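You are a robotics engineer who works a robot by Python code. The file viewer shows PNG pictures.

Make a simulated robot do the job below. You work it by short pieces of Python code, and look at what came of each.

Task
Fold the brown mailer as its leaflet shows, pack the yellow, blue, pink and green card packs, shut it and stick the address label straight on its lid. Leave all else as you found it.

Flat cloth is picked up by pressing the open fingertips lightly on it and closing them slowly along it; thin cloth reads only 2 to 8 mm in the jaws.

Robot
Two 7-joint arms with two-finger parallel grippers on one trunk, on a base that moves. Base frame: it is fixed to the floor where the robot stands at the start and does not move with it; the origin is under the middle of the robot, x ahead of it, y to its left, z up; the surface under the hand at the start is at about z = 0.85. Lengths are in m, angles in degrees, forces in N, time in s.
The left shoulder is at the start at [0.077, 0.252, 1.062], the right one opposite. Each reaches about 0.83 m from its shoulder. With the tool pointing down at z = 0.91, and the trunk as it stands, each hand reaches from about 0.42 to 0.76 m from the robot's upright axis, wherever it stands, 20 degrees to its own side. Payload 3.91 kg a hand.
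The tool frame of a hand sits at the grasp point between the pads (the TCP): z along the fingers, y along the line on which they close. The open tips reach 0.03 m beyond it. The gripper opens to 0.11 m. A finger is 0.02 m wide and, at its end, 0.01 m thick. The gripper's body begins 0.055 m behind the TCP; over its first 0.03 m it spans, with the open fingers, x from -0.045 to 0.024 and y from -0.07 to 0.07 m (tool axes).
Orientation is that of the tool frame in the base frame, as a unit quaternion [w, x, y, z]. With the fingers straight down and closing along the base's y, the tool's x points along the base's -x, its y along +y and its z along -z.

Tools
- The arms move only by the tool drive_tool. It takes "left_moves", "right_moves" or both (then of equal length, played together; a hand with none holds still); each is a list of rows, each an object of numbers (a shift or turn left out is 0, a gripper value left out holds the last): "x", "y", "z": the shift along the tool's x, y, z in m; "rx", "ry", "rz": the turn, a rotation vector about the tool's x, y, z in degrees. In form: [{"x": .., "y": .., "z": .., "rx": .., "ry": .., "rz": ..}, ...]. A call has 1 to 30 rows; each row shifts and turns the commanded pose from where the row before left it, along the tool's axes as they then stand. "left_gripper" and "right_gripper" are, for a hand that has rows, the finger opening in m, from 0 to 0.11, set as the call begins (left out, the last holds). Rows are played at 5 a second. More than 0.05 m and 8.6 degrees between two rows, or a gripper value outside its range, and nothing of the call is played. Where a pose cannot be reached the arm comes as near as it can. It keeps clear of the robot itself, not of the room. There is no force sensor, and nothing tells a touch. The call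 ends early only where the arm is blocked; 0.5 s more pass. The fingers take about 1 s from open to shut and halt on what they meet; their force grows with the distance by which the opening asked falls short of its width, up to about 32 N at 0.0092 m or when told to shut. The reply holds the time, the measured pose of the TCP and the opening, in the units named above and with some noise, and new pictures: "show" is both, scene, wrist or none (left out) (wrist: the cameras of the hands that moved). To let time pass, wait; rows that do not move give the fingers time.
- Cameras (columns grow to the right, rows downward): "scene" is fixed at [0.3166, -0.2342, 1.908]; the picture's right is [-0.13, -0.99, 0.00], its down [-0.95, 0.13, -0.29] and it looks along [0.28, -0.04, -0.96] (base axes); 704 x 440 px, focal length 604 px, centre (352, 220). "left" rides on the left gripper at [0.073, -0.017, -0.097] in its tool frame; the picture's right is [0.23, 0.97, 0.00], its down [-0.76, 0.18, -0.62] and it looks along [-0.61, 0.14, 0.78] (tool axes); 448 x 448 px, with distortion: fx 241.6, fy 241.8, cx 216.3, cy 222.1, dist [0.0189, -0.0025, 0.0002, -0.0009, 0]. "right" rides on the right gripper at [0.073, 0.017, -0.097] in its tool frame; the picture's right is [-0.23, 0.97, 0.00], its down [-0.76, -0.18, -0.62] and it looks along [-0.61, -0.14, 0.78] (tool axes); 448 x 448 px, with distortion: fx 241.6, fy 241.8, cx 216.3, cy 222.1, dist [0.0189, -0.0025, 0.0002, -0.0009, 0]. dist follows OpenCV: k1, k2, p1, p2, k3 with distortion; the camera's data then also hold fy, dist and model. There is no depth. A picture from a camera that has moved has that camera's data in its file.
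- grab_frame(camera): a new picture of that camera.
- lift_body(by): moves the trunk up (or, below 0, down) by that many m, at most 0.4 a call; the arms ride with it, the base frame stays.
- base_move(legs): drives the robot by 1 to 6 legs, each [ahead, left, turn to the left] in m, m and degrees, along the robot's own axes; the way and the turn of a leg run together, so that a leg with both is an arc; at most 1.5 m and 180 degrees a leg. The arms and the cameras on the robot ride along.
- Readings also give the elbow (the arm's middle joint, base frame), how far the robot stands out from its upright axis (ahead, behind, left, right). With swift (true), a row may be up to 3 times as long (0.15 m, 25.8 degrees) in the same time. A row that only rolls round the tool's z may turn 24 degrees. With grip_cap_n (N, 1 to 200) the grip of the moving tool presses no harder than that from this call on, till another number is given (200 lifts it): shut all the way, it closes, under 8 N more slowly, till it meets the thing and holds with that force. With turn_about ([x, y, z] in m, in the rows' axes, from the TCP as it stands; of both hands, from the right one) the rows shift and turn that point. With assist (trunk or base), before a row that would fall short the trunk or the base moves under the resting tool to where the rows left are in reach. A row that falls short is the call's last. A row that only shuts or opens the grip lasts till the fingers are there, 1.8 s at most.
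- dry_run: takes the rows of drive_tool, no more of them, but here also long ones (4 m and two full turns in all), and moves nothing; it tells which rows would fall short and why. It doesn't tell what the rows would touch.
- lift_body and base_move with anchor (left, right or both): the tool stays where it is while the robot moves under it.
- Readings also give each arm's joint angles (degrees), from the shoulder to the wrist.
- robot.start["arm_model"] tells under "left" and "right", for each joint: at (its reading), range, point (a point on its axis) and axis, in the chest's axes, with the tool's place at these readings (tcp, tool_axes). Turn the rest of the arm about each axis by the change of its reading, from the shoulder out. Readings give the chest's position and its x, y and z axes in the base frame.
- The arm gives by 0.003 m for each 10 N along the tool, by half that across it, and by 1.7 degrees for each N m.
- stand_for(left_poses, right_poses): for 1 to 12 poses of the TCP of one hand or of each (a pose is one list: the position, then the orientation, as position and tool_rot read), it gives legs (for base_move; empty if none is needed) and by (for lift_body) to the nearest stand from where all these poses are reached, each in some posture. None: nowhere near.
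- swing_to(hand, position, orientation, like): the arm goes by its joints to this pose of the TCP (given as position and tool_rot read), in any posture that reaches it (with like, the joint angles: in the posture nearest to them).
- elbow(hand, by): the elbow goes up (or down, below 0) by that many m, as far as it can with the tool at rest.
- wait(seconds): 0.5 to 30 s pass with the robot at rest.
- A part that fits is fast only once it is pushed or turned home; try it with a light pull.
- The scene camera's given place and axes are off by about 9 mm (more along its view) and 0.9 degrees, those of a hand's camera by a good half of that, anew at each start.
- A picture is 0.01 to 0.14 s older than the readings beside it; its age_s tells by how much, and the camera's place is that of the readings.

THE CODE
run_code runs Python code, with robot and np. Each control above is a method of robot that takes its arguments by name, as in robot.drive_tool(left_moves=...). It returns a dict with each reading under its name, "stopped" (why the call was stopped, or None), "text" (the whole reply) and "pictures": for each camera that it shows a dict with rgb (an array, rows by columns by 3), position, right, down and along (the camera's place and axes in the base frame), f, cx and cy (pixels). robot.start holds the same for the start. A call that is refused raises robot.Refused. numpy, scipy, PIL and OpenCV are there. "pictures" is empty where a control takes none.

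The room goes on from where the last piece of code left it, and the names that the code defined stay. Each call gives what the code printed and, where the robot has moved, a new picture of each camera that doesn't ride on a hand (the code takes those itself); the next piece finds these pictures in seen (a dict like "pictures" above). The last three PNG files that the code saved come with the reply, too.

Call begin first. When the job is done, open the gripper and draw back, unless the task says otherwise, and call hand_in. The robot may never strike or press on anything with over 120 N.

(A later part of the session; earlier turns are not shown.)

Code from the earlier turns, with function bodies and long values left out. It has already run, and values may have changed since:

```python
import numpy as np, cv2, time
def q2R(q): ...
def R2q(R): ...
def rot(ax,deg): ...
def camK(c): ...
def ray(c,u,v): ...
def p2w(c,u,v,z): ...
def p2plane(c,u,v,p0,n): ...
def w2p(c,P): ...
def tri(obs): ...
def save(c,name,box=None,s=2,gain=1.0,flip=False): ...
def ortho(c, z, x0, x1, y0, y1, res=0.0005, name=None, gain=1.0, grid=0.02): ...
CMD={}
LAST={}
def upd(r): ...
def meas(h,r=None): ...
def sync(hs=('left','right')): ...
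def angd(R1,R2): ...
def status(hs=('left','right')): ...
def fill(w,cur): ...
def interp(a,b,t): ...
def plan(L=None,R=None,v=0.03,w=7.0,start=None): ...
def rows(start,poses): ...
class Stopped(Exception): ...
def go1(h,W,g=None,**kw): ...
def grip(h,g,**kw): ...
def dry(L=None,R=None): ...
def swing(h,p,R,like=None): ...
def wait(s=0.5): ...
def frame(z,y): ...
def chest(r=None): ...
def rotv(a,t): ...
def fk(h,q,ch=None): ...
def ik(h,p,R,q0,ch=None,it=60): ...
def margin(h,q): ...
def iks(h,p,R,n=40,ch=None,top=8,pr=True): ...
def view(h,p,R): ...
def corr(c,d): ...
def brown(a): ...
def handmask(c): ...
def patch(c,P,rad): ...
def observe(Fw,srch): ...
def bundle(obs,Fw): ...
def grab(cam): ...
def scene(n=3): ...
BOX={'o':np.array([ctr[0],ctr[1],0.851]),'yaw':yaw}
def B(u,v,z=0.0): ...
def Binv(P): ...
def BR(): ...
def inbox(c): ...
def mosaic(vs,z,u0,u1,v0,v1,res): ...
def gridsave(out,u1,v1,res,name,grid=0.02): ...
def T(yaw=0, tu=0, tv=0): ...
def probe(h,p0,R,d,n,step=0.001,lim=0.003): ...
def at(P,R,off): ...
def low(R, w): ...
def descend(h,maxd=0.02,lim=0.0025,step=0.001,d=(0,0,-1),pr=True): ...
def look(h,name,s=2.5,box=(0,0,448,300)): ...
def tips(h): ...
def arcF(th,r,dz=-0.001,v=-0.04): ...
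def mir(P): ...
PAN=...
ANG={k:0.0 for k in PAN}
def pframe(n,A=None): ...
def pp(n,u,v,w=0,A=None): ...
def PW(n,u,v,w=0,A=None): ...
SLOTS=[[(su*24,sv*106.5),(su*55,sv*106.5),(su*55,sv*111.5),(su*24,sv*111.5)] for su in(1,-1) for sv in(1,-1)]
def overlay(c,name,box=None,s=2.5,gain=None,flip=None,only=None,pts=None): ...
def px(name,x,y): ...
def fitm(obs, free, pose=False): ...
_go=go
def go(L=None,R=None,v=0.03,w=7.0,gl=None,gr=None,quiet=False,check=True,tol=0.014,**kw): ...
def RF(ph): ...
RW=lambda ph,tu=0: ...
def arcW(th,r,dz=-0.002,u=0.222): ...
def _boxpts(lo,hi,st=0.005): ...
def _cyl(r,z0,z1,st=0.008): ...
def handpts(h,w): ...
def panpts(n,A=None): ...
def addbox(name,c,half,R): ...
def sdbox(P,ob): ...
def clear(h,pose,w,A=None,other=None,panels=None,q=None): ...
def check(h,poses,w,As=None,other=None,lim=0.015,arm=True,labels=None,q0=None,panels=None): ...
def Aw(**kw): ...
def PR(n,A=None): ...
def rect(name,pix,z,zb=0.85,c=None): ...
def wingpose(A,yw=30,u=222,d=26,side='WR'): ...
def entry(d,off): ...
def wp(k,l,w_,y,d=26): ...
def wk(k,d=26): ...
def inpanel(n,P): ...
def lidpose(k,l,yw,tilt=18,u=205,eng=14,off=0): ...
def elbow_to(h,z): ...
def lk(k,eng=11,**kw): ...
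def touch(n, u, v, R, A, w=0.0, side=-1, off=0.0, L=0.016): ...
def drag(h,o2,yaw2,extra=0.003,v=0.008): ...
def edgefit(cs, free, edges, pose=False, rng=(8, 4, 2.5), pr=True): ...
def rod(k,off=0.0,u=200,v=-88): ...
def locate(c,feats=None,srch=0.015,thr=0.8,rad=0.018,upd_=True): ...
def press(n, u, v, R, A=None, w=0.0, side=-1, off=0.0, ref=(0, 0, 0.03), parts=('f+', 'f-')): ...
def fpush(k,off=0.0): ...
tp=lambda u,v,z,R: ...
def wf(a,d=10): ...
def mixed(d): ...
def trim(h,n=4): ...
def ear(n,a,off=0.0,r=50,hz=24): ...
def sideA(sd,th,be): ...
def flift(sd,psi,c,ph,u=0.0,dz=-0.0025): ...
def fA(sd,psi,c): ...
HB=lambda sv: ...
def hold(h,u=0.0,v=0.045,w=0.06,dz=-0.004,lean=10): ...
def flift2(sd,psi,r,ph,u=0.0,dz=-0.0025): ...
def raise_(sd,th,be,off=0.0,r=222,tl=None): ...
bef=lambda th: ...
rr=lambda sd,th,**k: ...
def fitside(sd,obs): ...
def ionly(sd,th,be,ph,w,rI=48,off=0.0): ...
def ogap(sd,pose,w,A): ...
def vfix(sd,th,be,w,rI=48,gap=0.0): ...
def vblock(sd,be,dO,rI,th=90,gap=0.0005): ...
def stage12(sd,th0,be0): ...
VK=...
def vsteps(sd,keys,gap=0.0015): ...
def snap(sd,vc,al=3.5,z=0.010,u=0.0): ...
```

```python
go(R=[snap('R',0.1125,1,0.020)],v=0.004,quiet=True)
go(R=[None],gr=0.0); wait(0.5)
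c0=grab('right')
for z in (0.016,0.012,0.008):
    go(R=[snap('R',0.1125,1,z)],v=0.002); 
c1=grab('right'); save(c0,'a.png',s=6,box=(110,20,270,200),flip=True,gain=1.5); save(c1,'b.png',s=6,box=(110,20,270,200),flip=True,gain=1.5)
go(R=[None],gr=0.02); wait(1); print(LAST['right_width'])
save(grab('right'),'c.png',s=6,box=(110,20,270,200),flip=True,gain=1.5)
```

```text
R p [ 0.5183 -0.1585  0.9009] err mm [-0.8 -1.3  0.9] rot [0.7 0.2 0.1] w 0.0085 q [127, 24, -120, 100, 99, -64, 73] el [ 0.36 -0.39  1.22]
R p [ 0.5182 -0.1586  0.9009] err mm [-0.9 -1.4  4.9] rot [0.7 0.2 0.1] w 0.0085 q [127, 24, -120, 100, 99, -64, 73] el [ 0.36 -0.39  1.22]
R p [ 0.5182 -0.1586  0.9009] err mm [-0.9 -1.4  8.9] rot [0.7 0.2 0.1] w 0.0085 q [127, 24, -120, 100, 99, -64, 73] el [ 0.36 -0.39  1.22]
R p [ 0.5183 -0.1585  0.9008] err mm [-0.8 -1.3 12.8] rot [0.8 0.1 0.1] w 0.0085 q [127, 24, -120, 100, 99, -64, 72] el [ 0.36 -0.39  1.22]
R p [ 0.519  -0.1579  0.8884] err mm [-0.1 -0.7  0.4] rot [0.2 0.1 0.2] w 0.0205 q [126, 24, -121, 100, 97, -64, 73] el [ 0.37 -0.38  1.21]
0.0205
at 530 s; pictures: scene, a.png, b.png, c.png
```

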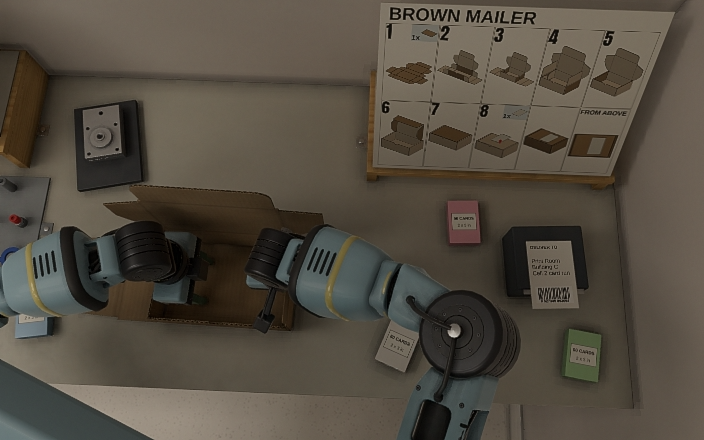

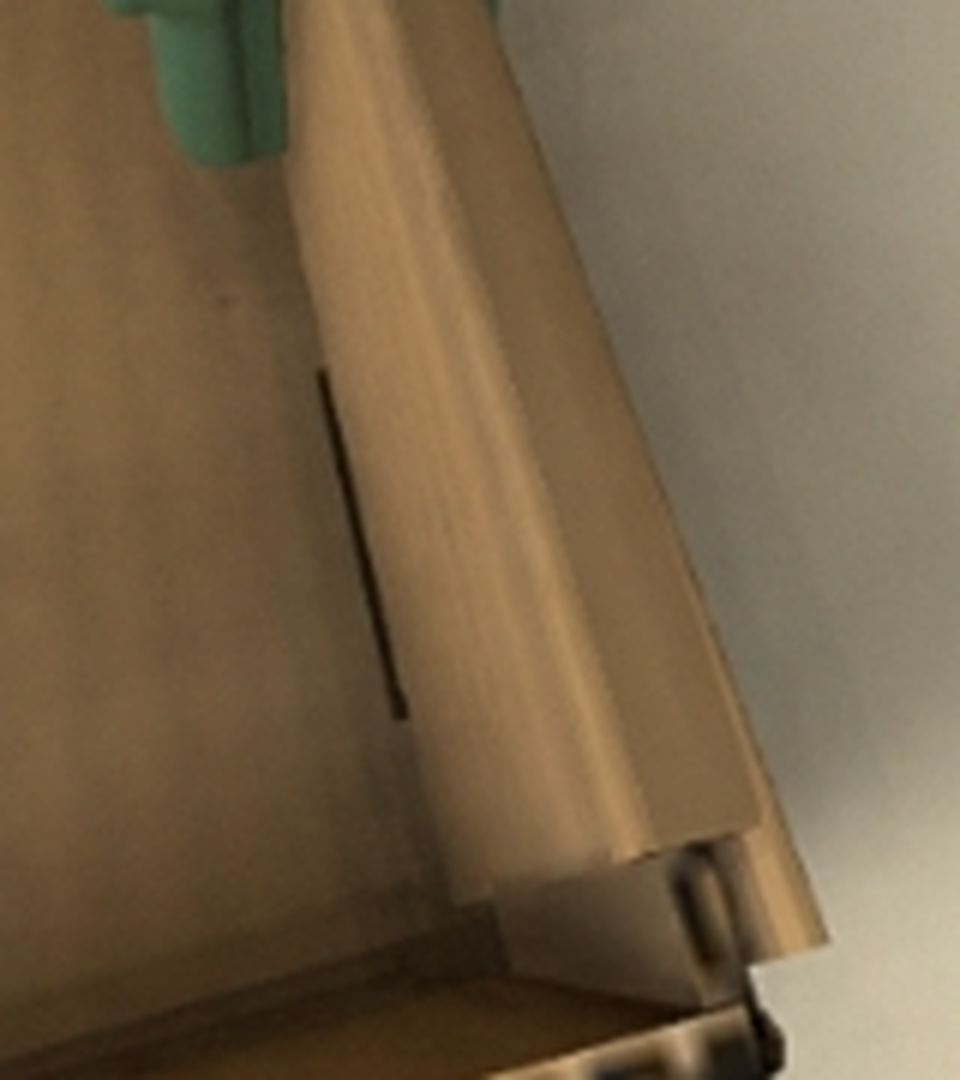

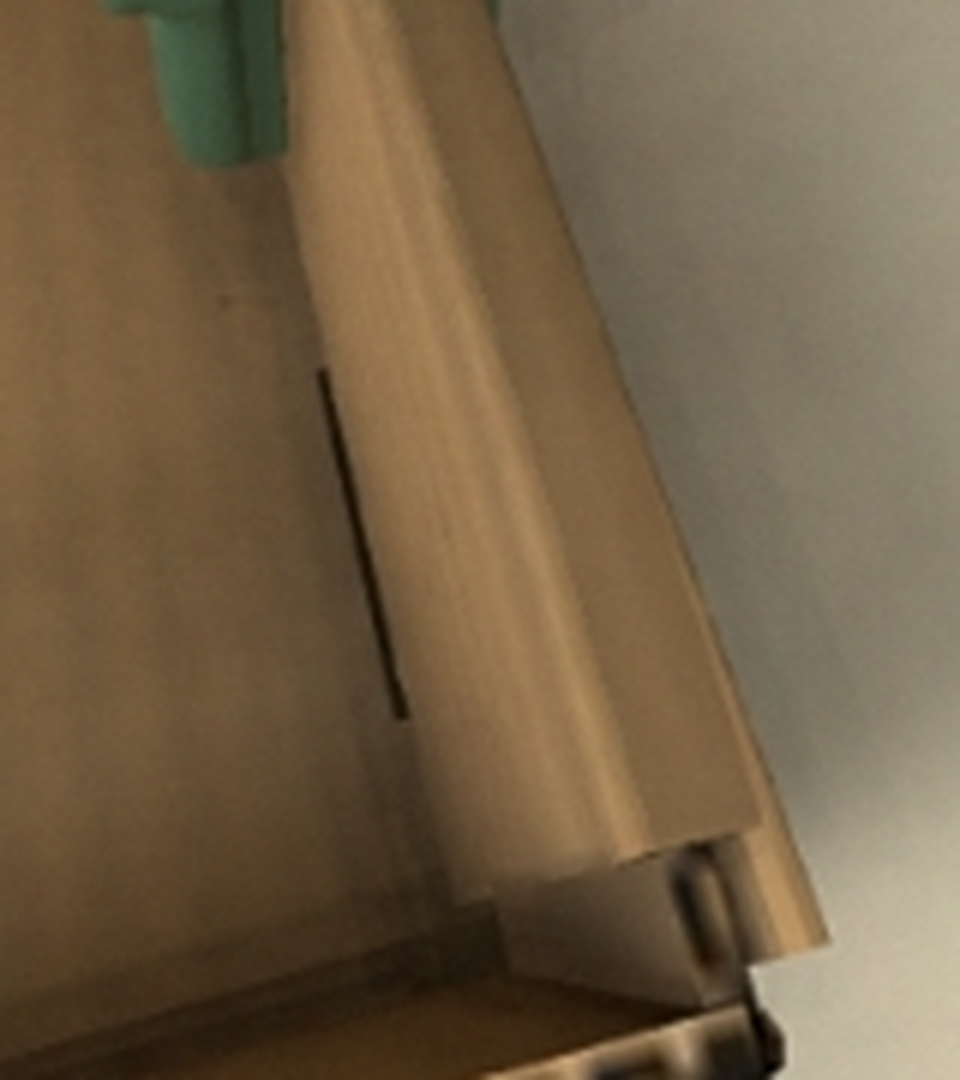

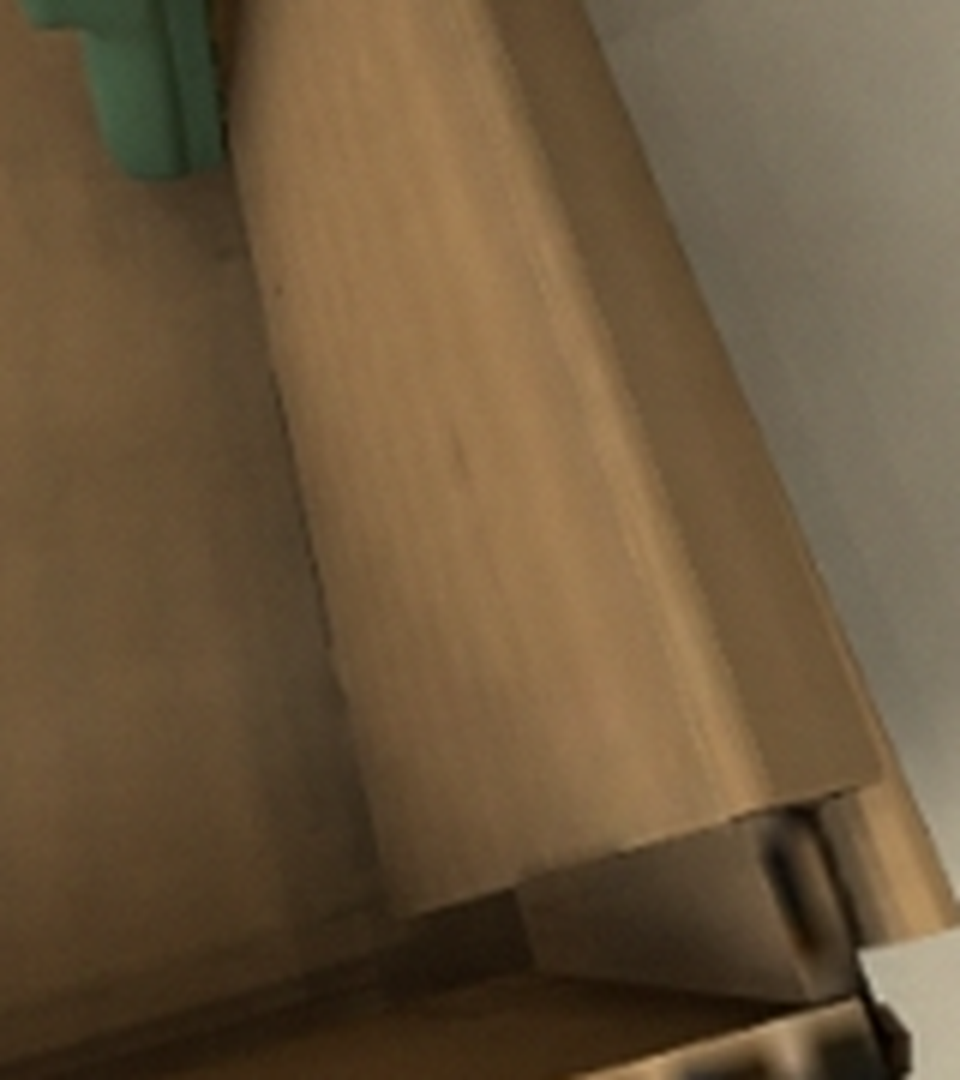

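```python
go(R=[snap('R',0.113,1,0.030)],v=0.004,quiet=True)
go(R=[None],gr=0.0); wait(0.5)
go(L=[(CMD['left'][0]+[0,0,0.085],None)],quiet=True)
Rv=T(-90,0,-15)
path=[tp(-0.02,0.03,0.085,Rv),tp(-0.02,0.005,0.05,Rv)]
check('left',path,0.10,other=(CMD['right'],0.009),lim=0.03)
go(L=path[:1],gl=0.10); wait()
ANG.update(sideA('R',90,180))
c=grab('left'); overlay(c,'a.png',flip=True,s=4,box=(100,100,350,300),gain=1.5); overlay(c,'b.png',flip=True,s=4,box=(100,100,350,300),gain=1.5,only=[])
```

```text
R p [ 0.5182 -0.1592  0.9102] err mm [-0.8 -1.5  0.2] rot [ 0.6 -0.2  0.1] w 0.0085 q [128, 25, -120, 101, 99, -65, 73] el [ 0.36 -0.39  1.23]
0 q [101  26 -77 102  85 -85 -18] m30 f-/F:8
1 q [ 98  22 -80  99  81 -82 -17] m33 f-/F:-1
L p [ 0.526  -0.0052  0.9624] err mm [-2.7  1.2 -1.6] rot [ 0.2 -0.3 -0.3] w 0.0998 q [102, 26, -78, 103, 85, -84, -17] el [0.48 0.34 1.11]
at 535 s; pictures: scene, a.png, b.png
```

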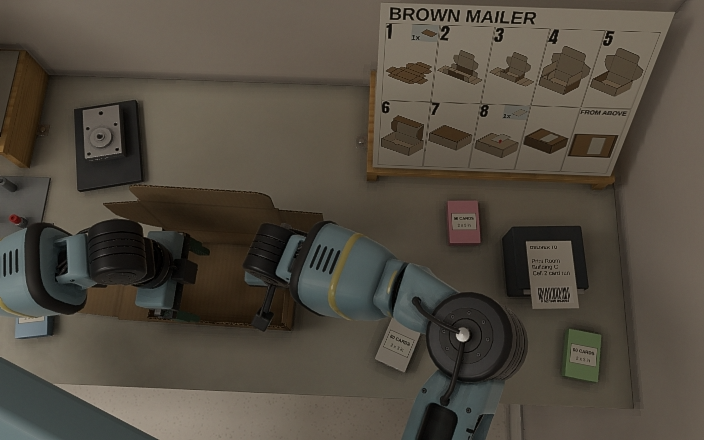

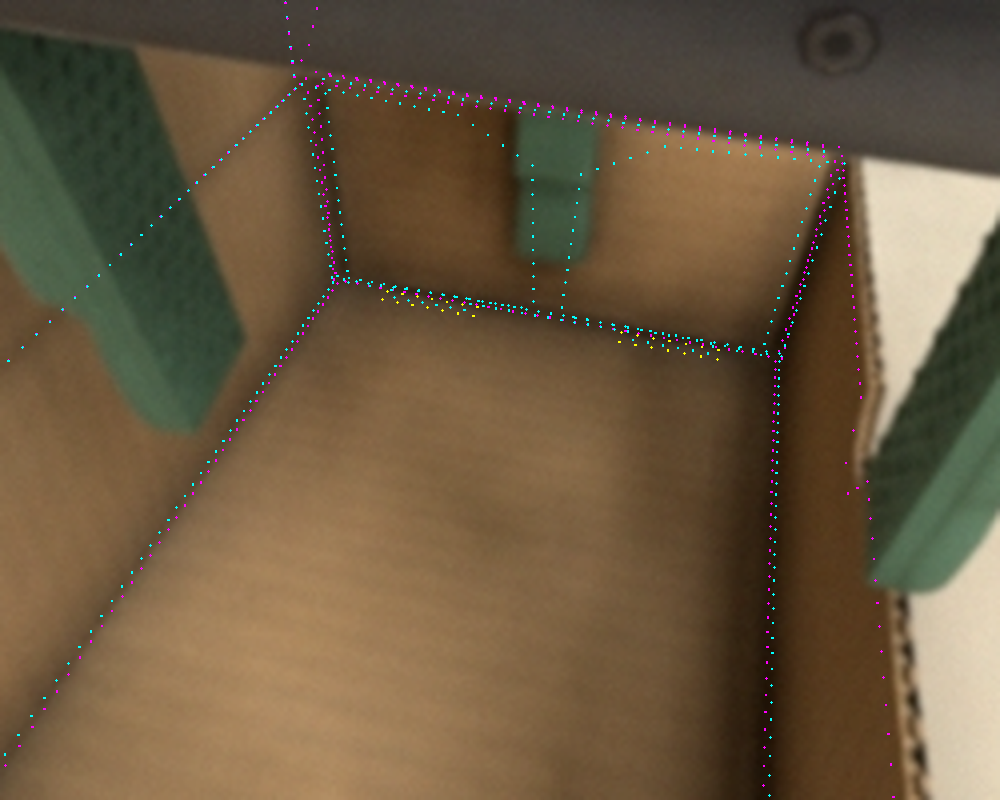

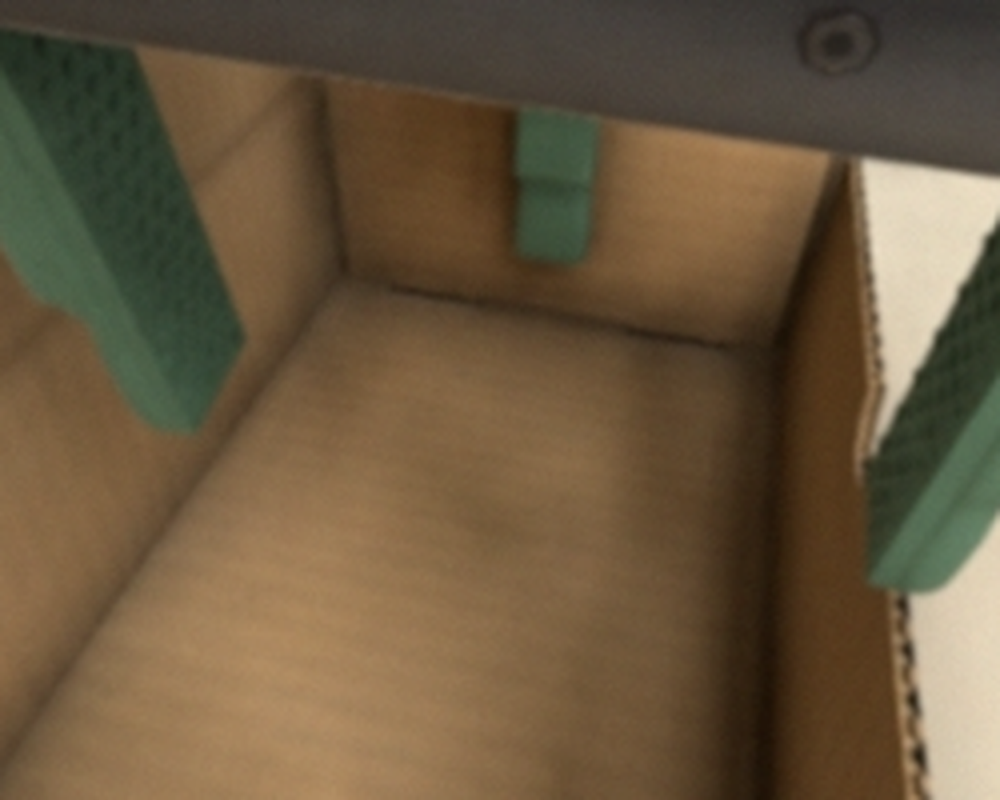

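```python
import inspect
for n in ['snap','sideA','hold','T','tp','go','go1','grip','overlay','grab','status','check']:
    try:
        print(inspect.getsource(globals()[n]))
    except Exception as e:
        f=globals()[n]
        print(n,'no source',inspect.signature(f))
status()
print(ANG, BOX)
cl=grab('left'); cr=grab('right')
```

```text
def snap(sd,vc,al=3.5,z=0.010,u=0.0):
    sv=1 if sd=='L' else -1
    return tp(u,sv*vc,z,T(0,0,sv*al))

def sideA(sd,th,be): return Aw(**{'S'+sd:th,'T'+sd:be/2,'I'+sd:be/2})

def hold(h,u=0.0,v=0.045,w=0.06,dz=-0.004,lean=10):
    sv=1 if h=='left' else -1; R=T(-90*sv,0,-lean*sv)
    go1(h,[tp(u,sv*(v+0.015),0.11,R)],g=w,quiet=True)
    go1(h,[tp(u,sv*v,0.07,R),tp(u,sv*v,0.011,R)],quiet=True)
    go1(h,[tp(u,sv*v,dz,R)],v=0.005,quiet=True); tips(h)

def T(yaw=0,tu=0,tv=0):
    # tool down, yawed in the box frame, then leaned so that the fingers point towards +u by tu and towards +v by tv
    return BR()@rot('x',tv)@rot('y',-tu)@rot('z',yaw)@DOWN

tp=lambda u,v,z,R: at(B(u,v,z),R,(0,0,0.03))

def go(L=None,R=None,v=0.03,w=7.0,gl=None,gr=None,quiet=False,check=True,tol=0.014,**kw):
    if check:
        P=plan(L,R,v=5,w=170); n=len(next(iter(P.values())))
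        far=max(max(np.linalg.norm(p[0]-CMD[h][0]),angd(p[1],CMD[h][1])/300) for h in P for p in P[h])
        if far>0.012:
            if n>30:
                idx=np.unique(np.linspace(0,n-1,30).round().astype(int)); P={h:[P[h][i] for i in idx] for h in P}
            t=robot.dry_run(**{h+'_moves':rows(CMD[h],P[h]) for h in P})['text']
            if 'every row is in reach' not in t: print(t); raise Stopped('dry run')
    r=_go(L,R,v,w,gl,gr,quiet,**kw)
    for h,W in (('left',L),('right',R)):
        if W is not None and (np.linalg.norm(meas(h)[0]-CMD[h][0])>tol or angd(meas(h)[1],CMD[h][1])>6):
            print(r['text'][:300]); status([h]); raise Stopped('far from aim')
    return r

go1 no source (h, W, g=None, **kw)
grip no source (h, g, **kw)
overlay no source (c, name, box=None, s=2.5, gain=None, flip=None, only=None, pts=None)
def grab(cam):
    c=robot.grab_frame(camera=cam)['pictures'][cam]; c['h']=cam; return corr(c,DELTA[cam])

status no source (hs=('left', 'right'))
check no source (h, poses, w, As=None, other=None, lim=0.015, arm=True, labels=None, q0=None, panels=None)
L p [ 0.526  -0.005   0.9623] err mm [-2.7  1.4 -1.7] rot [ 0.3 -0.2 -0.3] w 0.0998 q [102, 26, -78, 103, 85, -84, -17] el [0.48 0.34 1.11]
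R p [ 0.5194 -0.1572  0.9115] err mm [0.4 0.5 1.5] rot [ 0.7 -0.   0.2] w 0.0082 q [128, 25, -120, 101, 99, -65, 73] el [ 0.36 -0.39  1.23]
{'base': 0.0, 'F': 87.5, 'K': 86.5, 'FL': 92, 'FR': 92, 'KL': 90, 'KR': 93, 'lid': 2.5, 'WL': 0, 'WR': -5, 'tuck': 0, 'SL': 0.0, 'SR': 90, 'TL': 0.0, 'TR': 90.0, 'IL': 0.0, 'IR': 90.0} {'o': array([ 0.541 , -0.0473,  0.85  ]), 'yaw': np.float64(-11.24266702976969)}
at 535 s; pictures: none, as the robot has not moved
```

```python
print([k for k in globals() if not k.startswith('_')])
from PIL import Image
def sv(c,name,box=None,s=2,flip=False,gain=None):
    im=Image.fromarray(c['rgb'])
    if gain: im=Image.fromarray(np.clip(c['rgb'].astype(float)*gain,0,255).astype(np.uint8))
    if box: im=im.crop(box)
    im=im.resize((int(im.width*s),int(im.height*s)),Image.BICUBIC)
    if flip: im=im.rotate(180)
    im.save(name+'.png')
sv(cl,'a_l',flip=True); sv(cr,'a_r',flip=True); cs=scene(); sv(cs,'a_s',s=1.6)
```

```text
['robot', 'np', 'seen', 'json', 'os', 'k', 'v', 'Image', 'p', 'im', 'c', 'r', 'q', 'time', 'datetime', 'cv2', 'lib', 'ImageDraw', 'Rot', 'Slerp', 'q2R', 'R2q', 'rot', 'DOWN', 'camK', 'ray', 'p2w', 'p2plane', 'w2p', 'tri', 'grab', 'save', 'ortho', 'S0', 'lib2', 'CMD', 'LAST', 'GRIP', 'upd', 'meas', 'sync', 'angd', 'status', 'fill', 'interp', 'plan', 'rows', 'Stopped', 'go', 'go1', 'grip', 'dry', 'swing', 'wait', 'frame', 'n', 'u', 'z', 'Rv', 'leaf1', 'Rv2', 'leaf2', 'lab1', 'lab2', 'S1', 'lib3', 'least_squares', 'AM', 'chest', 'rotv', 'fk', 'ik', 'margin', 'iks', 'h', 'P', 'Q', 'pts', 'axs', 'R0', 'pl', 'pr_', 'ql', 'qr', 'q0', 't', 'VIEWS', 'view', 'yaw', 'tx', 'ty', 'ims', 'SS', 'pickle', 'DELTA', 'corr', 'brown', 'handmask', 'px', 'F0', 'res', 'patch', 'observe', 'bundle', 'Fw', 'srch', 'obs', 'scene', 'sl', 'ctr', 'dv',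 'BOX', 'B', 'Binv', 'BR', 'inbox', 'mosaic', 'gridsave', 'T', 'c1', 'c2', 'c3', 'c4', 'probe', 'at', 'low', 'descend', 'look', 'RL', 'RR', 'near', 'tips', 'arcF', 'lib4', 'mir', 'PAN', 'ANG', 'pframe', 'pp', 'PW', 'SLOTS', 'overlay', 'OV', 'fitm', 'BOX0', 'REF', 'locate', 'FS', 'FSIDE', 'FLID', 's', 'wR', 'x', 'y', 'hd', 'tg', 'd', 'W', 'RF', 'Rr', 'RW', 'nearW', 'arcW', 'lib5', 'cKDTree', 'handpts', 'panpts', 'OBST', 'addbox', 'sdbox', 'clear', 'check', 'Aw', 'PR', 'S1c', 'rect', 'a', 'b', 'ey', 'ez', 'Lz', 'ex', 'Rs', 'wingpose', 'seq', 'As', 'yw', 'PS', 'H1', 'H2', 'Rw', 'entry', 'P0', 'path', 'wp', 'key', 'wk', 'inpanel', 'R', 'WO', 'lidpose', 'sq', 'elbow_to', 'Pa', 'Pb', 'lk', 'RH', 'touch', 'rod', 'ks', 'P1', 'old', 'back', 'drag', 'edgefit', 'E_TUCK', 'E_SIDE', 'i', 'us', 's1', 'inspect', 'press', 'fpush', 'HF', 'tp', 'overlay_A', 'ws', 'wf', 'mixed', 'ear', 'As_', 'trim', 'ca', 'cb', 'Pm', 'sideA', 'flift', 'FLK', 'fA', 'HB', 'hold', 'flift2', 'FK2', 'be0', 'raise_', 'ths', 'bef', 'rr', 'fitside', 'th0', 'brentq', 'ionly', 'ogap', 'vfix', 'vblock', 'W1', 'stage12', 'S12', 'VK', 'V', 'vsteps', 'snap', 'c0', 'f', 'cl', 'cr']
at 535 s; pictures: a_l.png, a_r.png, a_s.png
```

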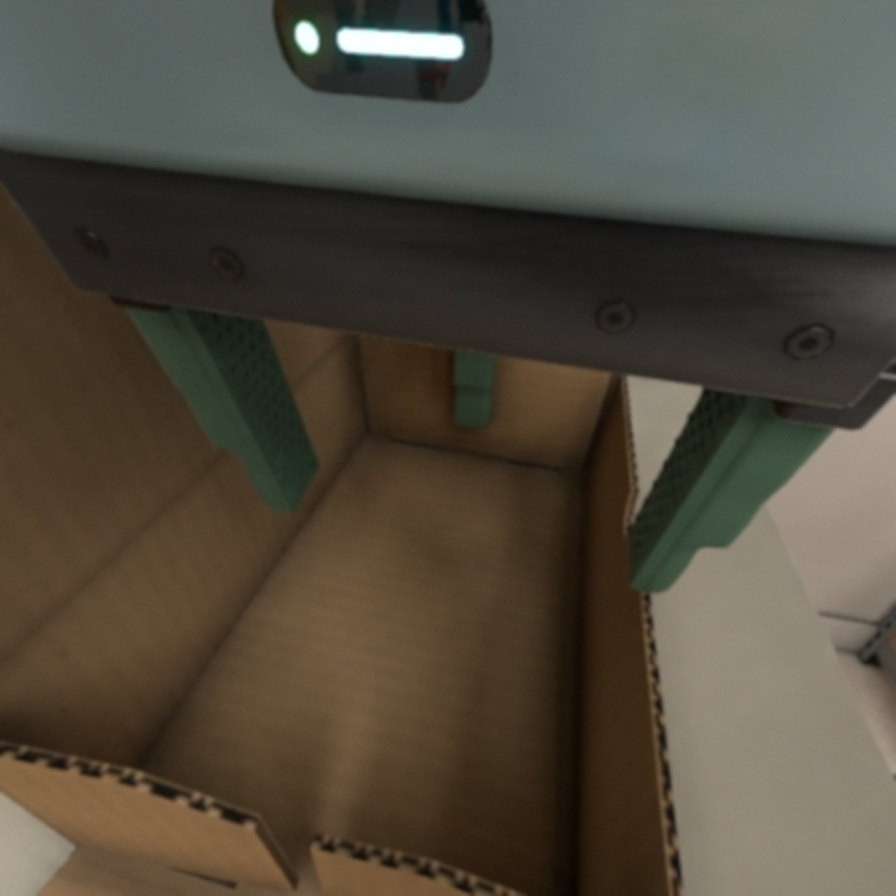

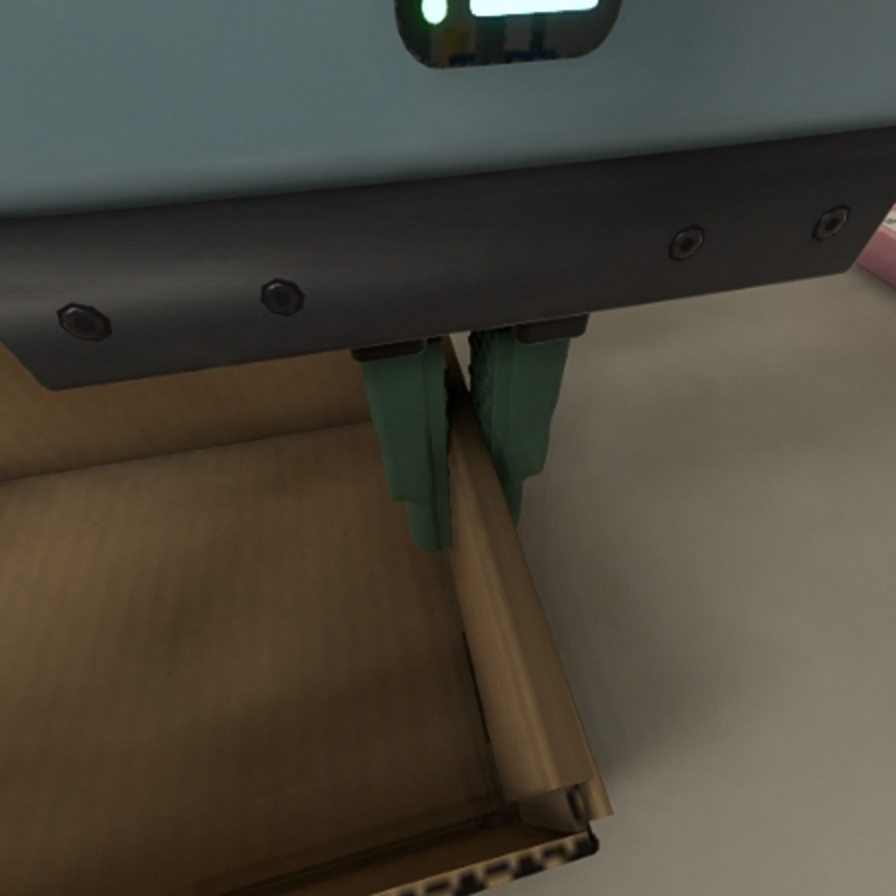

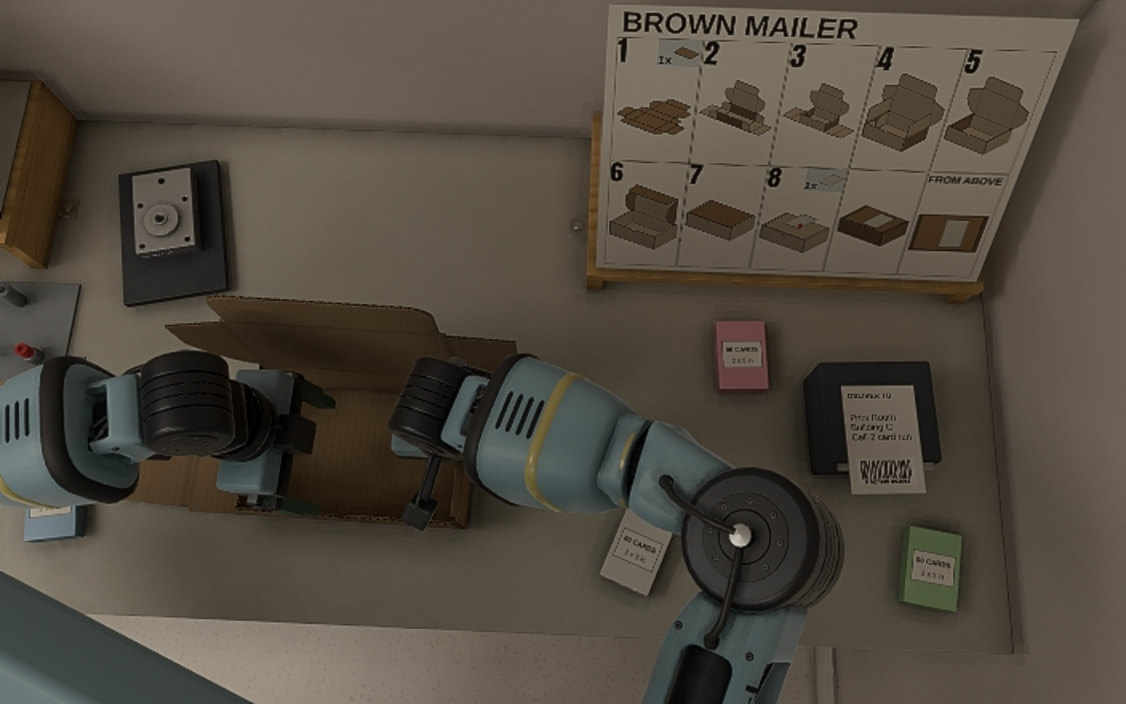

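```python
fr=[grab('right')['rgb'].astype(float) for i in range(4)]
cr2=dict(cr); cr2['rgb']=np.mean(fr,0).astype(np.uint8)
sv(cr2,'a_r',box=(120,0,250,150),s=7,flip=True,gain=2.2)
fl=[grab('left')['rgb'].astype(float) for i in range(4)]
cl2=dict(cl); cl2['rgb']=np.mean(fl,0).astype(np.uint8)
sv(cl2,'a_l',box=(130,190,290,290),s=7,flip=True,gain=2.0)
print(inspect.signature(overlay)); print(PAN); print(SLOTS)
```

```text
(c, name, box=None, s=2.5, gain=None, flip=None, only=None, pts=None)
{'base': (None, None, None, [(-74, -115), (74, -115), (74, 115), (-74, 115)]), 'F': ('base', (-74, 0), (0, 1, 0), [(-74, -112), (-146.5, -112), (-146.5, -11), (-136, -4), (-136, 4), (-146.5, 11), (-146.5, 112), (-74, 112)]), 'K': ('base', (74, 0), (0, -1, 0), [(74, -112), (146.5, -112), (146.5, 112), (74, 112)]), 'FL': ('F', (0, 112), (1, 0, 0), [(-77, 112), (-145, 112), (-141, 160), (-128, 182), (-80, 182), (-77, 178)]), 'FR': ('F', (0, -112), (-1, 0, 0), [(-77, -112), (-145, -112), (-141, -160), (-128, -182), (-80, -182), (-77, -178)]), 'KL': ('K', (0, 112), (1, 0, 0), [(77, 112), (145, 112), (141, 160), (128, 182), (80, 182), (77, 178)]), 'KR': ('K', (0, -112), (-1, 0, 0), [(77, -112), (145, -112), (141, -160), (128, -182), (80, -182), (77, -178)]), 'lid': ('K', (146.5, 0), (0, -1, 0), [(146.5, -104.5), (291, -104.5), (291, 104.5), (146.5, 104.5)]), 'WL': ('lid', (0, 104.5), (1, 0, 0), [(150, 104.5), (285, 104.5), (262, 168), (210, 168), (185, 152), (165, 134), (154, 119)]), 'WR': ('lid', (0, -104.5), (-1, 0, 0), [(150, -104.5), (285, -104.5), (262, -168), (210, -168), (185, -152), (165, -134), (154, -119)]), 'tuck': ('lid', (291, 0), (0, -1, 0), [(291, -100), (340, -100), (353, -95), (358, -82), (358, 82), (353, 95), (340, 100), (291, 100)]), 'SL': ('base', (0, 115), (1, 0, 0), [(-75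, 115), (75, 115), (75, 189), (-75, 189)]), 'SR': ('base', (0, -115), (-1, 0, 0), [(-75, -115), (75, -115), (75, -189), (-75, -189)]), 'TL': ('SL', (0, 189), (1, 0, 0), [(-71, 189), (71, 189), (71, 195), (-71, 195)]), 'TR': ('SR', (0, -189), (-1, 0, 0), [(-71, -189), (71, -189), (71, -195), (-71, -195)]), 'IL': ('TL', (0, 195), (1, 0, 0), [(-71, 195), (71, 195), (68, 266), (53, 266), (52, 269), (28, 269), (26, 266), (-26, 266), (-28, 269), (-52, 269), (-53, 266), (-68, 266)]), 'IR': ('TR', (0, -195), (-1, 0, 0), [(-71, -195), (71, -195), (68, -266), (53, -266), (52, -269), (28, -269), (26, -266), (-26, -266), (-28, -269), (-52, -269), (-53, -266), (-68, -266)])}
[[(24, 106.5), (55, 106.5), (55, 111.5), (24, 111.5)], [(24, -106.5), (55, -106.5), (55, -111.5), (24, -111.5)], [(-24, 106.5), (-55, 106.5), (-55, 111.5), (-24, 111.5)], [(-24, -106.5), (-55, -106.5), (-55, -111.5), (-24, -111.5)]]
at 535 s; pictures: a_r.png, a_l.png
```

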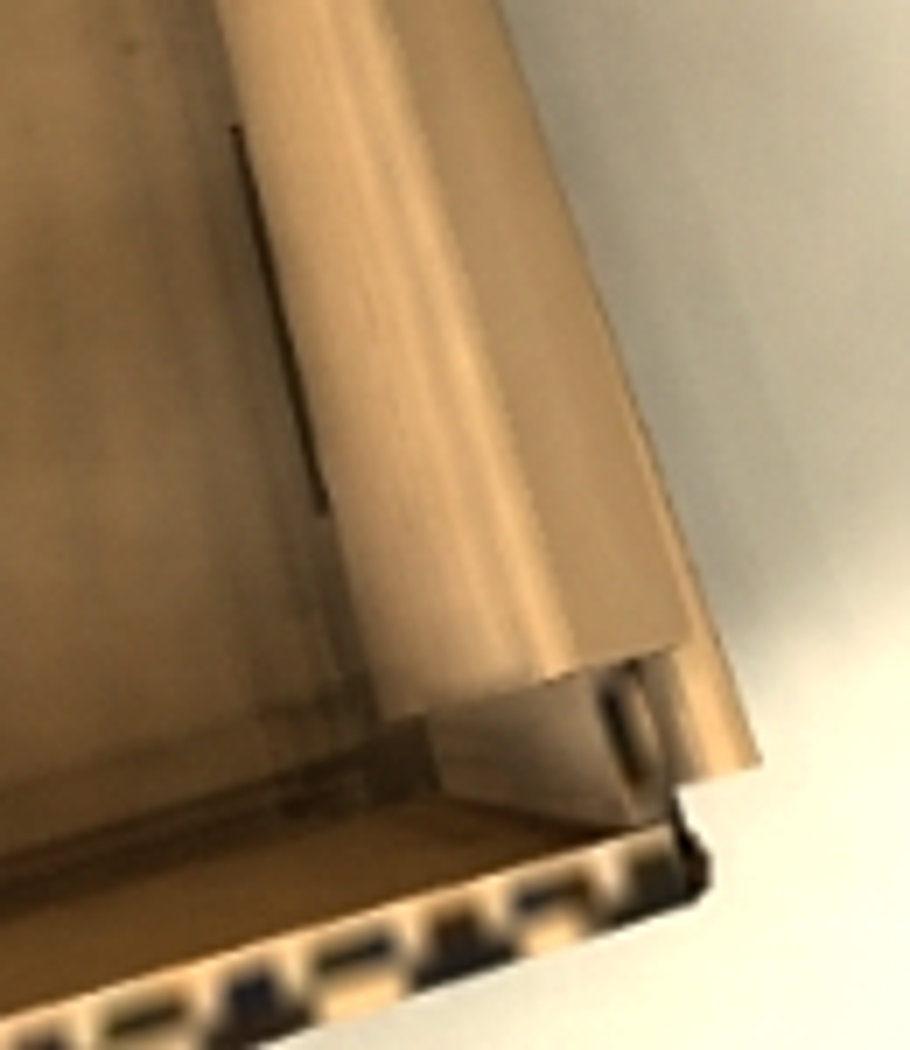

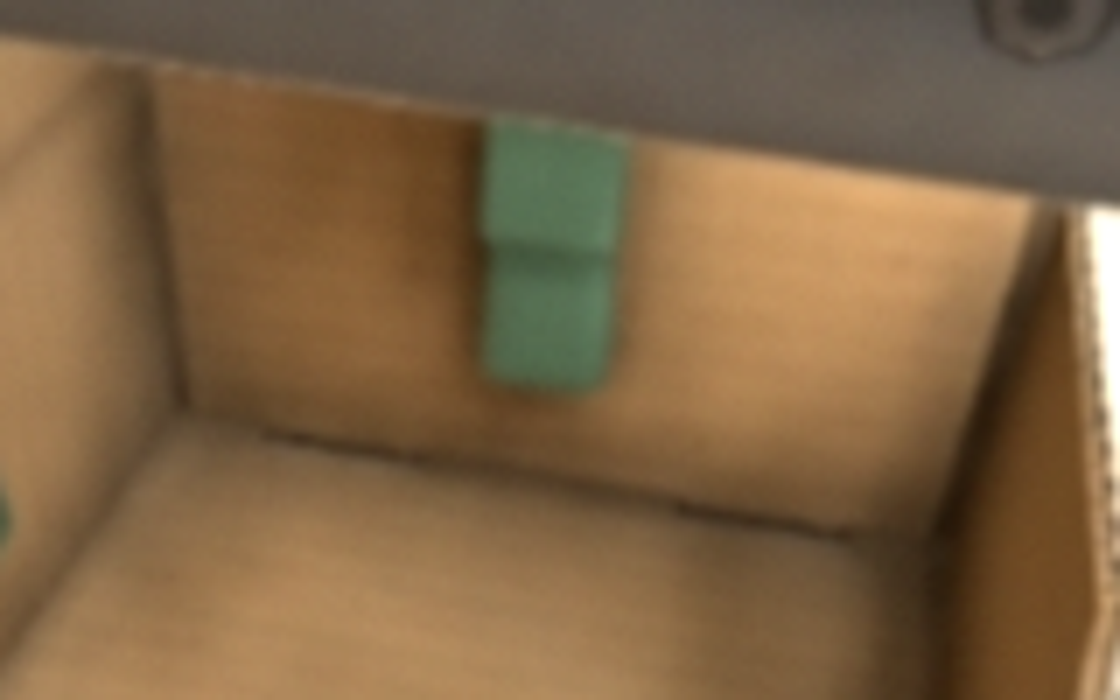

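```python
def avg(cam,n=4):
    c=grab(cam); c=dict(c); c['rgb']=np.mean([c['rgb'].astype(float)]+[grab(cam)['rgb'].astype(float) for i in range(n-1)],0).round().astype(np.uint8); return c
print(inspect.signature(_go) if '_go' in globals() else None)
r=grip('right',0.0,grip_cap_n=10); status(['right']); tips('right')
a0=avg('left')
for z in (0.026,0.022,0.018,0.014):
    go1('right',[snap('R',0.113,1,z)],v=0.01,quiet=True,tol=0.02); tips('right'); print(LAST.get('right_opening') if isinstance(LAST,dict) else None)
status(['right'])
a1=avg('left')
bx=(130,190,290,290)
def pair(cs,name,box,s=6,gain=2.0,vert=True):
    ims=[np.rot90(np.array(Image.fromarray(np.clip(c['rgb'].astype(float)*gain,0,255).astype(np.uint8)).crop(box).resize(((box[2]-box[0])*s,(box[3]-box[1])*s),Image.BICUBIC)),2) for c in cs]
    Image.fromarray(np.concatenate(ims,0 if vert else 1)).save(name+'.png')
pair([a0,a1],'a_l',bx)
b1=avg('right'); pair([cr2,b1],'a_r',(120,0,250,200),s=5,vert=False)
```

```text
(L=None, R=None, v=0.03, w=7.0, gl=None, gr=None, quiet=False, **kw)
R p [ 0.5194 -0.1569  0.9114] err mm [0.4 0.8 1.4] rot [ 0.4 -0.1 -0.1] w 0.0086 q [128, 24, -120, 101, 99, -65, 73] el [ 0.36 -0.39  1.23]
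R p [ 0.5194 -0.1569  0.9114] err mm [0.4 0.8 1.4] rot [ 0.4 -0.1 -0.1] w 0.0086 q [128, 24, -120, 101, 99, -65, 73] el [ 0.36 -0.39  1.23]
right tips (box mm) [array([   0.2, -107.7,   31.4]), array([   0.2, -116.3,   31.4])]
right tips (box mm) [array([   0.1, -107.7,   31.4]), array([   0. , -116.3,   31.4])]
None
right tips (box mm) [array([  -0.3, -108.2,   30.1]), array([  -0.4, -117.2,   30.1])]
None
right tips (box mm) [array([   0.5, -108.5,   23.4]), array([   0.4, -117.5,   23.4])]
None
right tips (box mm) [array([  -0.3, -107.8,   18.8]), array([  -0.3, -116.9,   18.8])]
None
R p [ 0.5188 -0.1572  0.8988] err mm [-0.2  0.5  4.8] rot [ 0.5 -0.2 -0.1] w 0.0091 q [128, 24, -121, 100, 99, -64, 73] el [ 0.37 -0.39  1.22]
at 539 s; pictures: scene, a_l.png, a_r.png
```

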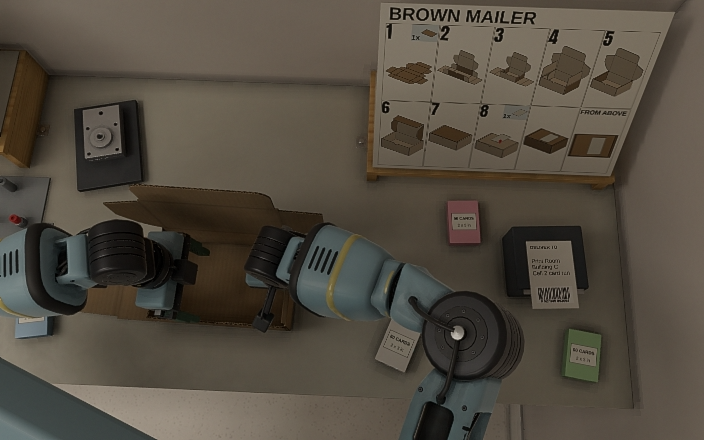

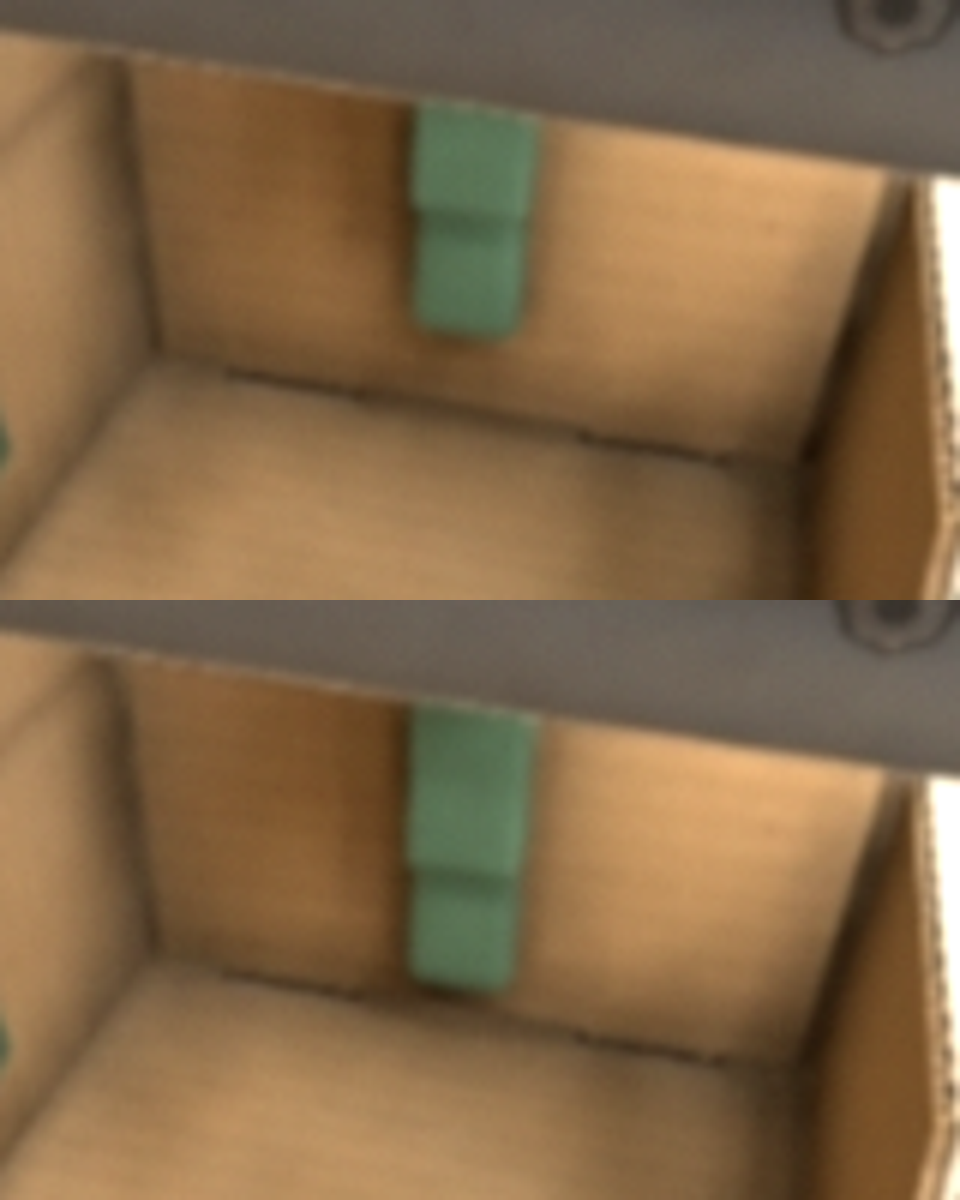

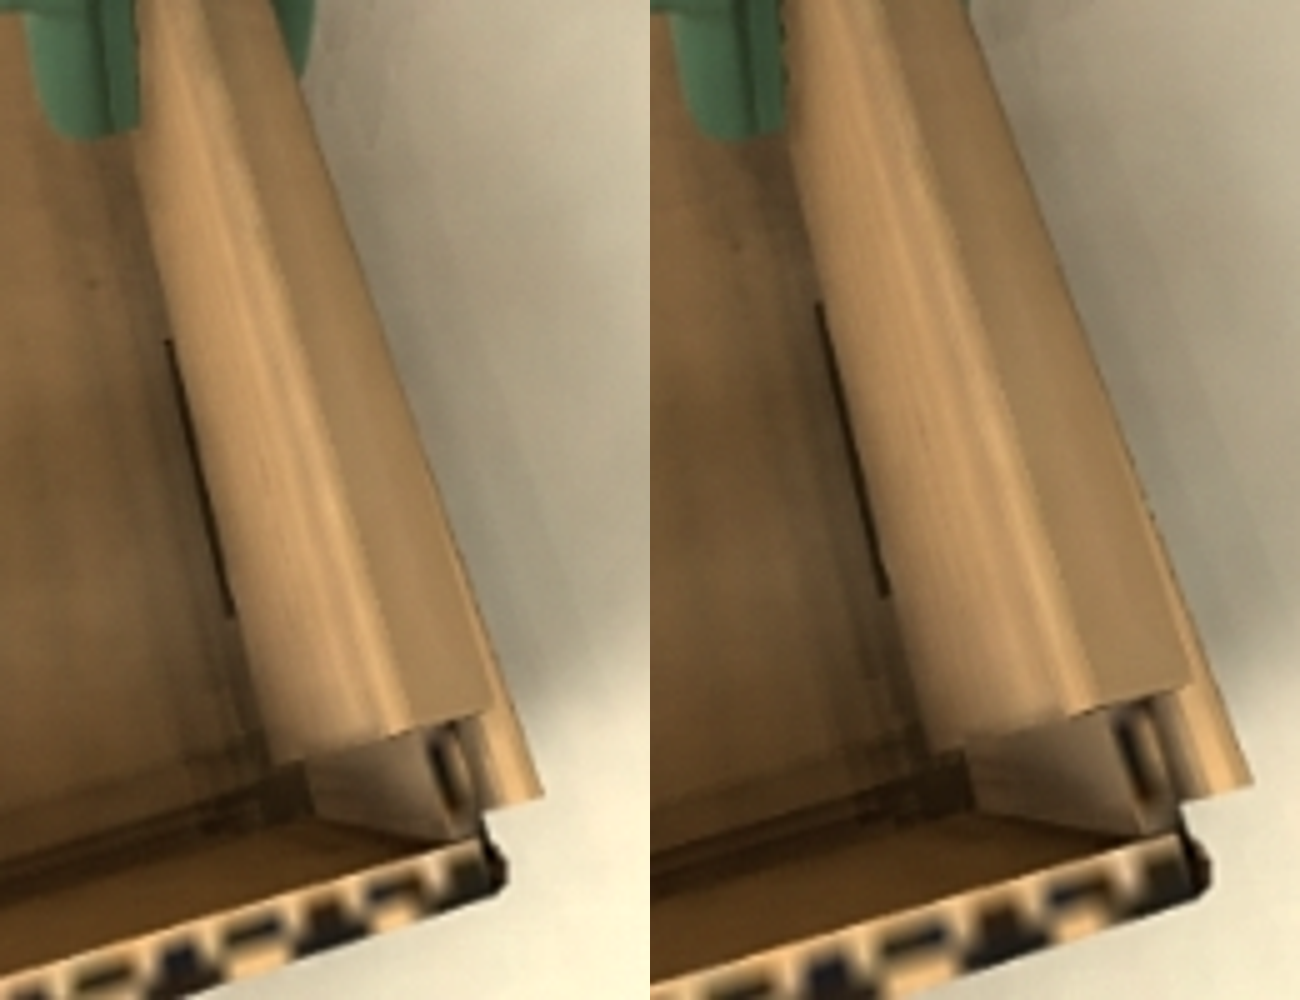

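```python
r=grip('right',0.016); status(['right']); tips('right')
b2=avg('right'); a2=avg('left')
r=grip('right',0.026); status(['right']); tips('right')
b3=avg('right'); a3=avg('left')
pair([b1,b2,b3],'a_r',(130,0,270,200),s=4,vert=False)
pair([a2,a3],'a_l',bx)
```

```text
R p [ 0.5185 -0.1556  0.8936] err mm [-0.5  2.1 -0.4] rot [ 0.2  0.2 -0.1] w 0.0144 q [127, 24, -121, 100, 98, -63, 74] el [ 0.37 -0.39  1.22]
R p [ 0.5185 -0.1556  0.8936] err mm [-0.5  2.1 -0.4] rot [ 0.2  0.2 -0.1] w 0.0144 q [127, 24, -121, 100, 98, -63, 74] el [ 0.37 -0.39  1.22]
right tips (box mm) [array([  -1. , -103.8,   13.5]), array([  -1.1, -118.2,   13.7])]
R p [ 0.5186 -0.1554  0.8939] err mm [-0.4  2.3 -0.1] rot [ 0.3  0.1 -0.1] w 0.0265 q [127, 24, -121, 100, 98, -63, 74] el [ 0.37 -0.39  1.22]
R p [ 0.5186 -0.1554  0.8939] err mm [-0.4  2.3 -0.1] rot [ 0.3  0.1 -0.1] w 0.0265 q [127, 24, -121, 100, 98, -63, 74] el [ 0.37 -0.39  1.22]
right tips (box mm) [array([ -0.9, -97.5,  13.7]), array([  -1. , -124. ,   14.1])]
at 541 s; pictures: scene, a_r.png, a_l.png
```

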